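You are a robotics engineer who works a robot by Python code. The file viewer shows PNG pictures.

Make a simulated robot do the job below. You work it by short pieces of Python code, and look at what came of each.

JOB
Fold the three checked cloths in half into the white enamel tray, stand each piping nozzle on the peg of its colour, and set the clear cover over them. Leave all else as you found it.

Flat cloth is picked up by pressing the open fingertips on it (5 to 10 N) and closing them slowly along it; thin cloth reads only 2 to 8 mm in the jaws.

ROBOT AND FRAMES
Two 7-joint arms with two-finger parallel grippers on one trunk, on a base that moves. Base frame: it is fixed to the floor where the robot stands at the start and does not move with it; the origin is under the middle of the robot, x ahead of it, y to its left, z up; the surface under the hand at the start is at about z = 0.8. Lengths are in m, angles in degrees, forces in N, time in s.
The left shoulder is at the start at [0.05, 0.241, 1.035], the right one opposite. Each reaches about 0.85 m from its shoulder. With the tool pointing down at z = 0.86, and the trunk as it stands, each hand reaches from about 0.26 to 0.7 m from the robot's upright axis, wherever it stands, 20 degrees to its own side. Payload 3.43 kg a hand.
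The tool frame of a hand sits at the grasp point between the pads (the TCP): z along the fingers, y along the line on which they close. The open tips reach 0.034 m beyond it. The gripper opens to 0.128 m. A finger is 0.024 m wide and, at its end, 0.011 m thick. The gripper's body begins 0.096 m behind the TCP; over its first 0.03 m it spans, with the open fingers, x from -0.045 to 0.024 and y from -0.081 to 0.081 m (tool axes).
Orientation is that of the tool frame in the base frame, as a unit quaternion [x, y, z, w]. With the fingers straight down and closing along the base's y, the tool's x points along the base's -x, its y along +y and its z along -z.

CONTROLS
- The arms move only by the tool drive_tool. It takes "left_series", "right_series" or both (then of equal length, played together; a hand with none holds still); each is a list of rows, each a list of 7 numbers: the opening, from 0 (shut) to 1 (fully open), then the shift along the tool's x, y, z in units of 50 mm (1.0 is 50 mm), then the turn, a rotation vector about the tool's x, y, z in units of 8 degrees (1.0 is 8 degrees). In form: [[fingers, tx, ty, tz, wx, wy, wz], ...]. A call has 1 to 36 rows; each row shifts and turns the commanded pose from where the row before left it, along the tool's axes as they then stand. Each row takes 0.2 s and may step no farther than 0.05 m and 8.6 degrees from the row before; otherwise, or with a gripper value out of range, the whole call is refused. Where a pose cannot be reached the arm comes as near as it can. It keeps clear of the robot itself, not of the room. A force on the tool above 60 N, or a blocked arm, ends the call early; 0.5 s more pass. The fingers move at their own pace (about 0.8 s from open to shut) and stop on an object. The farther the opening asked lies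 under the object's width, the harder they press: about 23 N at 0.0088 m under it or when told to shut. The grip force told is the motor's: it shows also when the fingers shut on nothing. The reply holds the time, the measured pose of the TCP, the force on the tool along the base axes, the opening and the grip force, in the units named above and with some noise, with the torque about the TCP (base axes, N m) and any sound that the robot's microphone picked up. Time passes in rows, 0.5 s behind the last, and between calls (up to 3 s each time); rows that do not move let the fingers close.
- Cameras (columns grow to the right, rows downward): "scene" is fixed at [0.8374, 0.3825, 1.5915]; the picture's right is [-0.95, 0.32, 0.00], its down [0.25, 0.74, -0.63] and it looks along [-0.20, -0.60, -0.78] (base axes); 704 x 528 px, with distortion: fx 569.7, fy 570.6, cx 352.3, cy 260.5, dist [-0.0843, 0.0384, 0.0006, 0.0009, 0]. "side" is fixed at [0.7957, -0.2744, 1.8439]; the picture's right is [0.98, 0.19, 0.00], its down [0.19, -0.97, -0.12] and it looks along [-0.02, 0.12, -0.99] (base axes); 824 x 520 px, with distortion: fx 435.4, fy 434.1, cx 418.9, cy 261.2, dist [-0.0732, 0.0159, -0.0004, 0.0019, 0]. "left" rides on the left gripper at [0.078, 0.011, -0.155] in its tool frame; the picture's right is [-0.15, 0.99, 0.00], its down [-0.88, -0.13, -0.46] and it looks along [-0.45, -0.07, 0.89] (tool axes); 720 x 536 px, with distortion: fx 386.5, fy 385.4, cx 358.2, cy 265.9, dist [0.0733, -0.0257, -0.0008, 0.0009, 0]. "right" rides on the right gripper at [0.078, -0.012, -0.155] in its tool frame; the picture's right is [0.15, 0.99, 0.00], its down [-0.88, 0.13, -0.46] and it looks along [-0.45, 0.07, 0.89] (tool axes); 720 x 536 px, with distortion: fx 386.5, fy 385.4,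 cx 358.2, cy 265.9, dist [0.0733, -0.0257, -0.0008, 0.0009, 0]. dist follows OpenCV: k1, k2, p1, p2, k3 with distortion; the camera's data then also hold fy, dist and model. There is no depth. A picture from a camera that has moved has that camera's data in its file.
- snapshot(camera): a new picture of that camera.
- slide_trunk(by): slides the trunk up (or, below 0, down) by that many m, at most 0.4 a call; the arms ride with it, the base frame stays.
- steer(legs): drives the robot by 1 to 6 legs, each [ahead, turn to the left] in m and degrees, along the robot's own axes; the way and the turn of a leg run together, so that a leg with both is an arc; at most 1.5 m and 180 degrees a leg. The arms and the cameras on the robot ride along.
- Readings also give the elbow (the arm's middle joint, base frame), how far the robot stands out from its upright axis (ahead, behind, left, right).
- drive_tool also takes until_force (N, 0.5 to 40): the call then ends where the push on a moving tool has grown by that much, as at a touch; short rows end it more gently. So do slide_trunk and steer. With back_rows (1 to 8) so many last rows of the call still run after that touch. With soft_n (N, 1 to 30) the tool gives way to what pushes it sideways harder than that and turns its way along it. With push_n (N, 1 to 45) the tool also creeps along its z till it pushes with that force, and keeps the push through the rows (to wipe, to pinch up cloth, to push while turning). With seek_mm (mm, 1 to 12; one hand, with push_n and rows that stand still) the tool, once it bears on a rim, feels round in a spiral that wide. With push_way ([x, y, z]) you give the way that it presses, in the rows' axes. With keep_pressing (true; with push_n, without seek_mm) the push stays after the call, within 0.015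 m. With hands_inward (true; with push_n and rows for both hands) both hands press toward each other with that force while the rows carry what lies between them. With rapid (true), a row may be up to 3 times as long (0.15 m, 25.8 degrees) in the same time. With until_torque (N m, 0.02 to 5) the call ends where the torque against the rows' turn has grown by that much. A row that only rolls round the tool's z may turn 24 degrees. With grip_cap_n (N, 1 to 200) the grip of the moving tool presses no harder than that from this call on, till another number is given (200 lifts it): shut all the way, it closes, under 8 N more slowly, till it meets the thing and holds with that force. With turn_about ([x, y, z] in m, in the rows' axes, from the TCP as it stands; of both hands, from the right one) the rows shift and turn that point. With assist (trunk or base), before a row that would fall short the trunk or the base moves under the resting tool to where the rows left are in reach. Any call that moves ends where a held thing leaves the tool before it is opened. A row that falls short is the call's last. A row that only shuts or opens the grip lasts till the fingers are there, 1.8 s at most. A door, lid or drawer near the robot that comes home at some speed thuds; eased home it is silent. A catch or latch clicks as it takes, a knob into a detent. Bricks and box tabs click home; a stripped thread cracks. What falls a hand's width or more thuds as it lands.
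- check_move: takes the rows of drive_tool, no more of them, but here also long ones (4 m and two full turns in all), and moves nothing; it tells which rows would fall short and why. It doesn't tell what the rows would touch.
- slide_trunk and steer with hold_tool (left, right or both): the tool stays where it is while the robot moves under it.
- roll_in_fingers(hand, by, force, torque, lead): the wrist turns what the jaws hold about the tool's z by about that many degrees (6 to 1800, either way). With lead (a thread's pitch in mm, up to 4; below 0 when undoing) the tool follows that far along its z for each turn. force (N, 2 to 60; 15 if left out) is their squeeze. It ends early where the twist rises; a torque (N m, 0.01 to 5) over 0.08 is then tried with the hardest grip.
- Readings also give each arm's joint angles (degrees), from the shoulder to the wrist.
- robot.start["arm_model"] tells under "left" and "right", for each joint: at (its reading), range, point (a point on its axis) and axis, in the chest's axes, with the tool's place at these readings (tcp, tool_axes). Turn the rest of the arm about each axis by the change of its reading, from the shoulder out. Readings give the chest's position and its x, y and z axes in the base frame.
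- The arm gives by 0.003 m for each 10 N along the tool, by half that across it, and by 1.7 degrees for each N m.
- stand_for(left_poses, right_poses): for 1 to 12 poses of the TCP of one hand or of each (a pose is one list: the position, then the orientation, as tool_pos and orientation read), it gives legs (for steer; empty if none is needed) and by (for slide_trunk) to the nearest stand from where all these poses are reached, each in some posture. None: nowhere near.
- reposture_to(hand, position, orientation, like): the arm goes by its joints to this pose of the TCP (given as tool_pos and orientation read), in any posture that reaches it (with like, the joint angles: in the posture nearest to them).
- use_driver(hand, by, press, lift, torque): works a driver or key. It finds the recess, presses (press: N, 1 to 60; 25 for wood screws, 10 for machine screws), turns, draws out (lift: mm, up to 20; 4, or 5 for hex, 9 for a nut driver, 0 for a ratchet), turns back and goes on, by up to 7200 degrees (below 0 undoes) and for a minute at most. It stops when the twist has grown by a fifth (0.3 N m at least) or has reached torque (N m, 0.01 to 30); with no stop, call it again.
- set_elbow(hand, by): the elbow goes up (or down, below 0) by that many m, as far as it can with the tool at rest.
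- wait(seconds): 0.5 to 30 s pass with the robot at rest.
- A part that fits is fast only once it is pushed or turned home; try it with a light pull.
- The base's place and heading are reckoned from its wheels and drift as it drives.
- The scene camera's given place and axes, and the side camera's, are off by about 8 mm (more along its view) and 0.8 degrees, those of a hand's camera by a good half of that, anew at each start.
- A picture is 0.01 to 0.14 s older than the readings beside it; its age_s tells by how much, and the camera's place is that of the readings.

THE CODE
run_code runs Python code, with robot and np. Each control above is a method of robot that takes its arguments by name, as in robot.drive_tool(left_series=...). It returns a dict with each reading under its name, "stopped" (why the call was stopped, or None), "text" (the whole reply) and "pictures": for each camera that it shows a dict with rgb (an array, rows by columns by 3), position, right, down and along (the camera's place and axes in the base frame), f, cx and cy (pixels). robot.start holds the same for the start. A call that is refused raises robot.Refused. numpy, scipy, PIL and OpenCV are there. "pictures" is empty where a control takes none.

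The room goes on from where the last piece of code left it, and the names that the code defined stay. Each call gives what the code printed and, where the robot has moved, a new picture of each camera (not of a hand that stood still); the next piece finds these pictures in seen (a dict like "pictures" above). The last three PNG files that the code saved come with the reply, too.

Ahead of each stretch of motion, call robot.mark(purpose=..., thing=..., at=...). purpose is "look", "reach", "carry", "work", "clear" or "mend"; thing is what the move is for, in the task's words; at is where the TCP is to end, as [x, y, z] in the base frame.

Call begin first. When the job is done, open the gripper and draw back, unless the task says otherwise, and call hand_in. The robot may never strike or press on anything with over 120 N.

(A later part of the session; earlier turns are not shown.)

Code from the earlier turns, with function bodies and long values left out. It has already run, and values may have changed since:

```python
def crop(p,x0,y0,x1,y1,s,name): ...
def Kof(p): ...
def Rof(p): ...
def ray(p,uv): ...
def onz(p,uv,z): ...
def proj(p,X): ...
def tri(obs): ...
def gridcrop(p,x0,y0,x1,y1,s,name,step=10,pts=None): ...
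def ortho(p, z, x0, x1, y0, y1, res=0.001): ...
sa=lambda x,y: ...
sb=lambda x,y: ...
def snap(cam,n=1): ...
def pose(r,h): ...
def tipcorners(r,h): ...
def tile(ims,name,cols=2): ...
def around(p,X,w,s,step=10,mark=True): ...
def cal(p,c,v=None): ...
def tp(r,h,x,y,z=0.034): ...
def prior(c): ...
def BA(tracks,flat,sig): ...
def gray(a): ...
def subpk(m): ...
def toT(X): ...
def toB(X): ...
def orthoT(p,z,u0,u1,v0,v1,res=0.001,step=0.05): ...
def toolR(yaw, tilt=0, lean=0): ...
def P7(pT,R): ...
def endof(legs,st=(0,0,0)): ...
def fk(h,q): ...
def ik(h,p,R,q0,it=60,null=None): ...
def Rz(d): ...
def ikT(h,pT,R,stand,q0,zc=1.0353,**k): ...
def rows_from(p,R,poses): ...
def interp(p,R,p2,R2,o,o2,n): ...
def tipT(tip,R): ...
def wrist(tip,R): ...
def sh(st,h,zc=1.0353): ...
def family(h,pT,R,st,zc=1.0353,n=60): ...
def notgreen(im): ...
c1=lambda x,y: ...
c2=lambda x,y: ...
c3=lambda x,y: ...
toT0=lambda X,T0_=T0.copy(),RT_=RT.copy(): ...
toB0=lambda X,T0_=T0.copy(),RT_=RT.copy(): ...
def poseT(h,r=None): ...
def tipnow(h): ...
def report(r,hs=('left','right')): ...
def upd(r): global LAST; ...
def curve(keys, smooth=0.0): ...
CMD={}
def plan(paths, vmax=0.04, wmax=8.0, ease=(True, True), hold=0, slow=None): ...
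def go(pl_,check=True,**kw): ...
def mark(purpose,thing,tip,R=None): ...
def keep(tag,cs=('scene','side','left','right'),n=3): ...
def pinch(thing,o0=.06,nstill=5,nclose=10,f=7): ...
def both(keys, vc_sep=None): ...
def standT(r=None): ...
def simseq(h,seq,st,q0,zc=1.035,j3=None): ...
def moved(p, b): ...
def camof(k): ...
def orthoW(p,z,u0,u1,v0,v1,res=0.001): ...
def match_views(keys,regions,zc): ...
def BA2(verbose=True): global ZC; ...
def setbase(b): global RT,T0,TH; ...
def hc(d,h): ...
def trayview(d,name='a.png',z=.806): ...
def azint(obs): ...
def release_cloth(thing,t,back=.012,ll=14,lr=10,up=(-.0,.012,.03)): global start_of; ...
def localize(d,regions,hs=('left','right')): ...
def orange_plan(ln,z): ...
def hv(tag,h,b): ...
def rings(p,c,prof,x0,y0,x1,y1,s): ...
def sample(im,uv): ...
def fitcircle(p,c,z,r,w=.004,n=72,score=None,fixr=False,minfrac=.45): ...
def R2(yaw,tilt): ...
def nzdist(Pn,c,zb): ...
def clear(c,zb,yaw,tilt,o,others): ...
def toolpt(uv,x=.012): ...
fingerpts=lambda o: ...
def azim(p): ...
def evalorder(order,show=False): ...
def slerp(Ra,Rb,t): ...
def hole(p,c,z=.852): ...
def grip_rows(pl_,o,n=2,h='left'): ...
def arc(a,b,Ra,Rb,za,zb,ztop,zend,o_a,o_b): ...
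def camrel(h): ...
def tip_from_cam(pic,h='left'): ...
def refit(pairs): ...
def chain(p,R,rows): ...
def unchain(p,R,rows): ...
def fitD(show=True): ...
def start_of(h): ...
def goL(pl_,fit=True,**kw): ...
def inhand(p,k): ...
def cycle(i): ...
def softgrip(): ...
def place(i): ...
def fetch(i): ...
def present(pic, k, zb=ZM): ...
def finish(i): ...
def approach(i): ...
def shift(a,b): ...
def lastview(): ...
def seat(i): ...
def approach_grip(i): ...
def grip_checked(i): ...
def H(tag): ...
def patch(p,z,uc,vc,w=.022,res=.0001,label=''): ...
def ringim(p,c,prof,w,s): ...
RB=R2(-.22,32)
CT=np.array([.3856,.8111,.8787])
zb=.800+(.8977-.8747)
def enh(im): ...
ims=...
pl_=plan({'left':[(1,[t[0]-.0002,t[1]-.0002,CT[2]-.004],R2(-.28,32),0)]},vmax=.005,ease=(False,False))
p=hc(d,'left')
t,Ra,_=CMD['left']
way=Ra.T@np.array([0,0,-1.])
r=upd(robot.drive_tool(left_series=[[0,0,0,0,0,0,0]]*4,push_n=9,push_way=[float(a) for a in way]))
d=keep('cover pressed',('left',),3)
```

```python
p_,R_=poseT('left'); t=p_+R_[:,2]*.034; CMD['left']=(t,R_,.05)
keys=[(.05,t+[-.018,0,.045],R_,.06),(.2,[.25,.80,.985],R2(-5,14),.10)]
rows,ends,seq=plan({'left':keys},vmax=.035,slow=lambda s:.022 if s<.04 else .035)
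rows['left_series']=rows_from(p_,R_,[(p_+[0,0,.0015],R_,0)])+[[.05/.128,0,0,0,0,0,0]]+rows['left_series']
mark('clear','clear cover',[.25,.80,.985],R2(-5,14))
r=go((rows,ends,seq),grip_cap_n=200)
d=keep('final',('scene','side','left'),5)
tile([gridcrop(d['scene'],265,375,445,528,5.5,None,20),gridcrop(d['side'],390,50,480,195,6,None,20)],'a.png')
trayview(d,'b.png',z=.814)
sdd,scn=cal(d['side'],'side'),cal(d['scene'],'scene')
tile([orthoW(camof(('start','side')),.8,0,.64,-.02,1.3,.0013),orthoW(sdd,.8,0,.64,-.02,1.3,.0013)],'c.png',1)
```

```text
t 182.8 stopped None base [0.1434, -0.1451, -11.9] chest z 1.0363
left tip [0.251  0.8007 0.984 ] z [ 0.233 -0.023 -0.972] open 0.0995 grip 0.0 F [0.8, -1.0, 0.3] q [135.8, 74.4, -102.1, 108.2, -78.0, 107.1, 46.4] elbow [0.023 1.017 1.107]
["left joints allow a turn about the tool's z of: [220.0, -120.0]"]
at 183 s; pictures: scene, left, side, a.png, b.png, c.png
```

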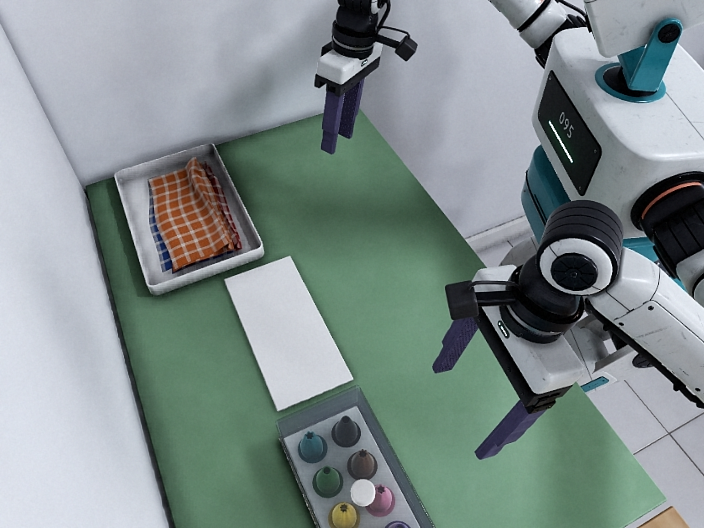

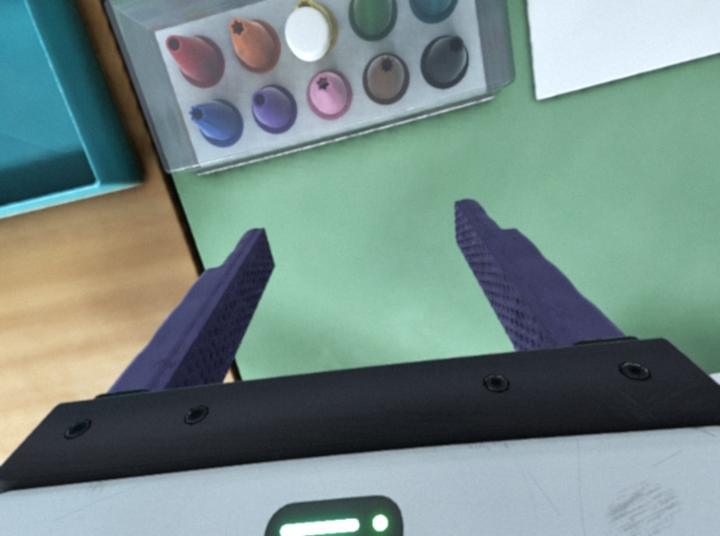

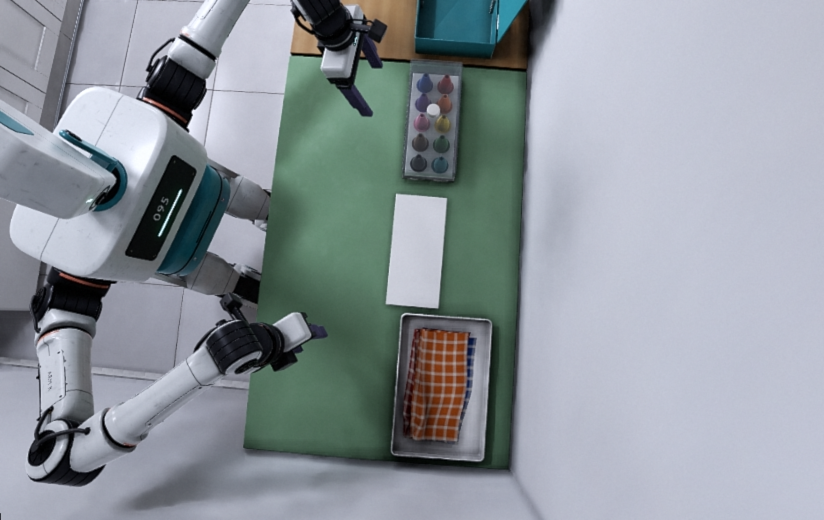

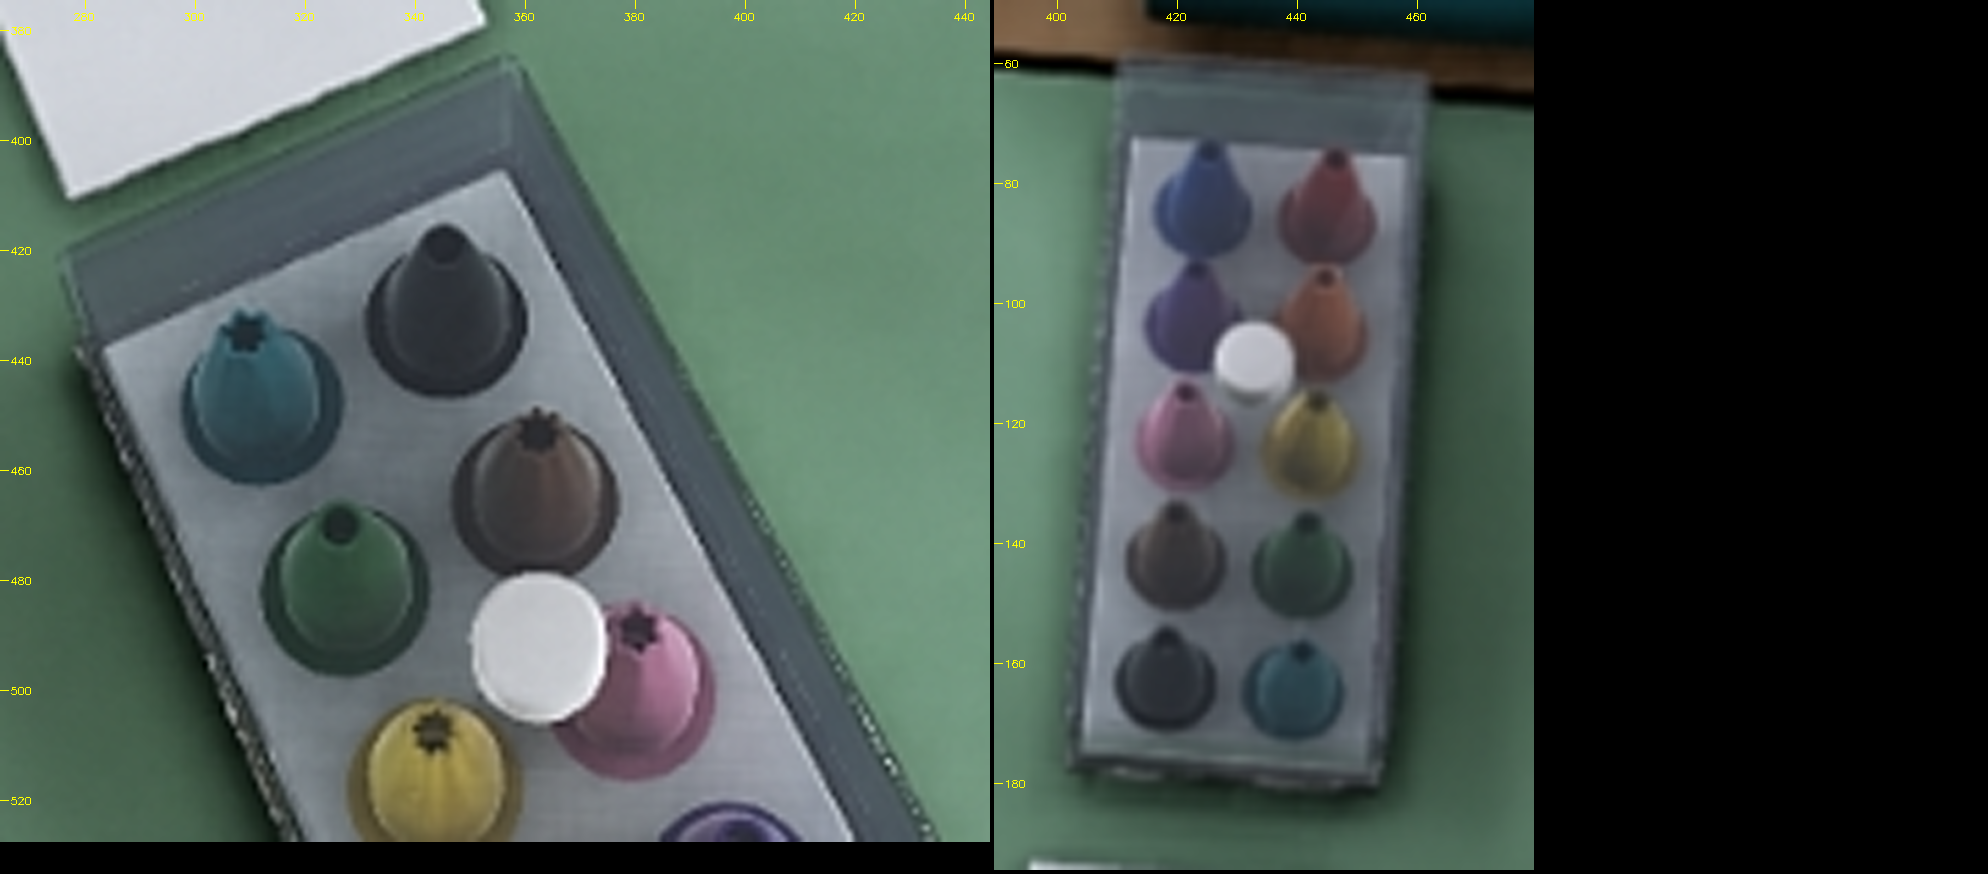

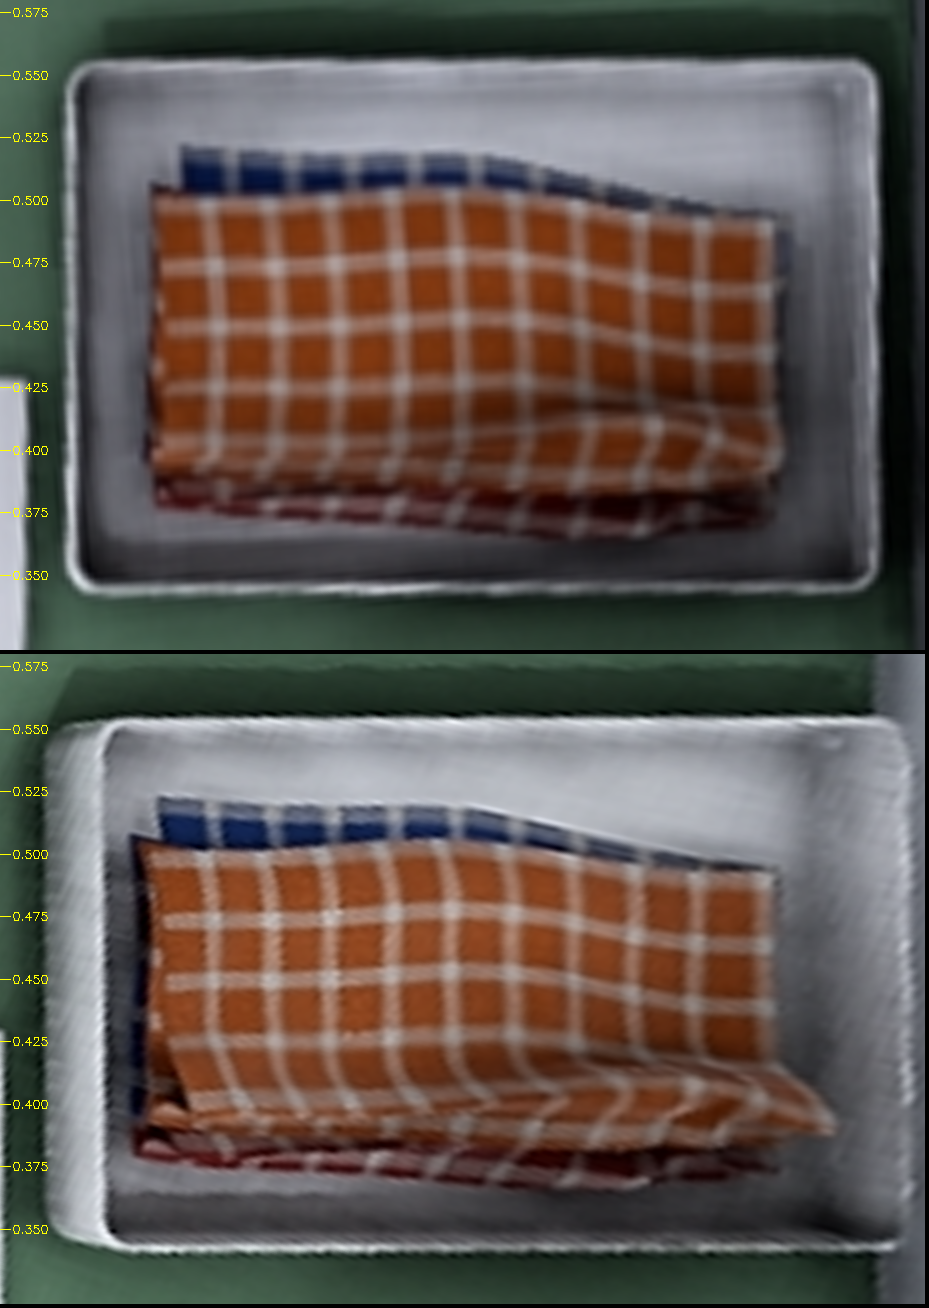

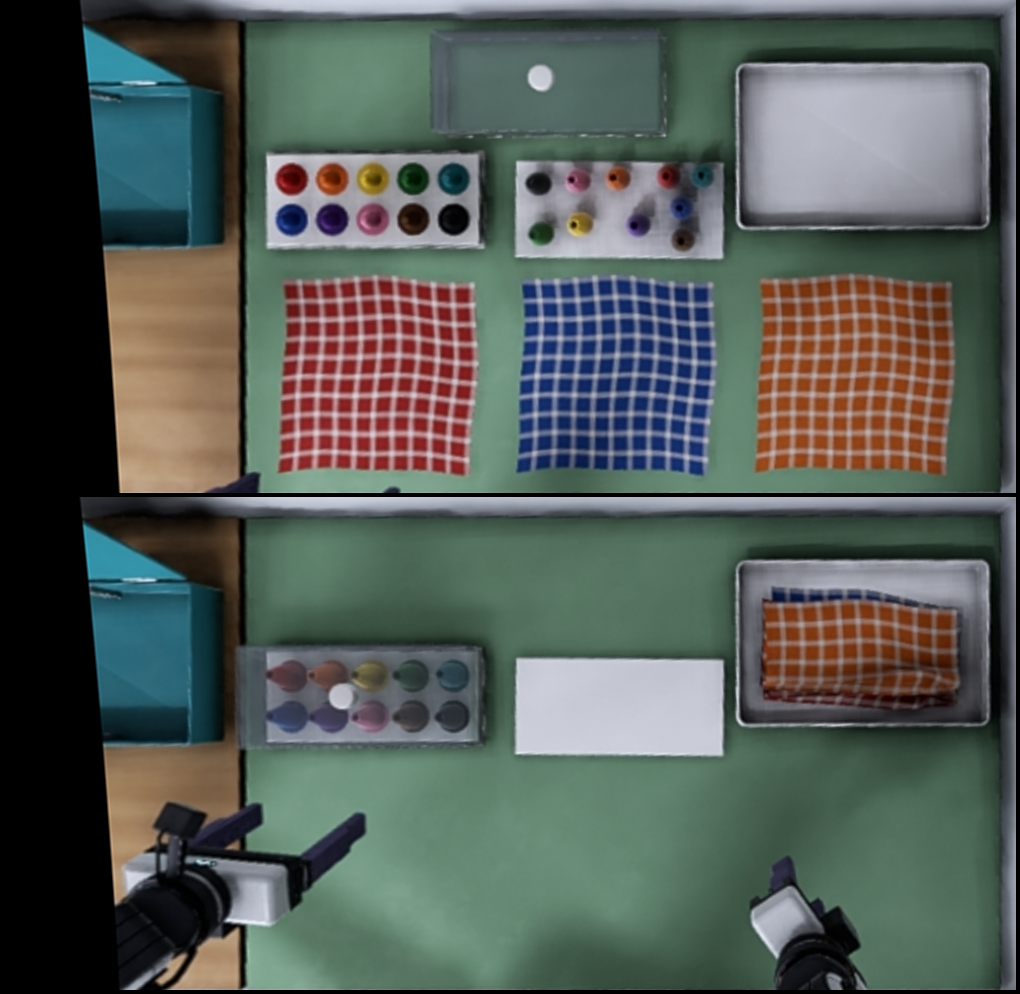

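Request:
hand_in()

```text
Handed in.
```

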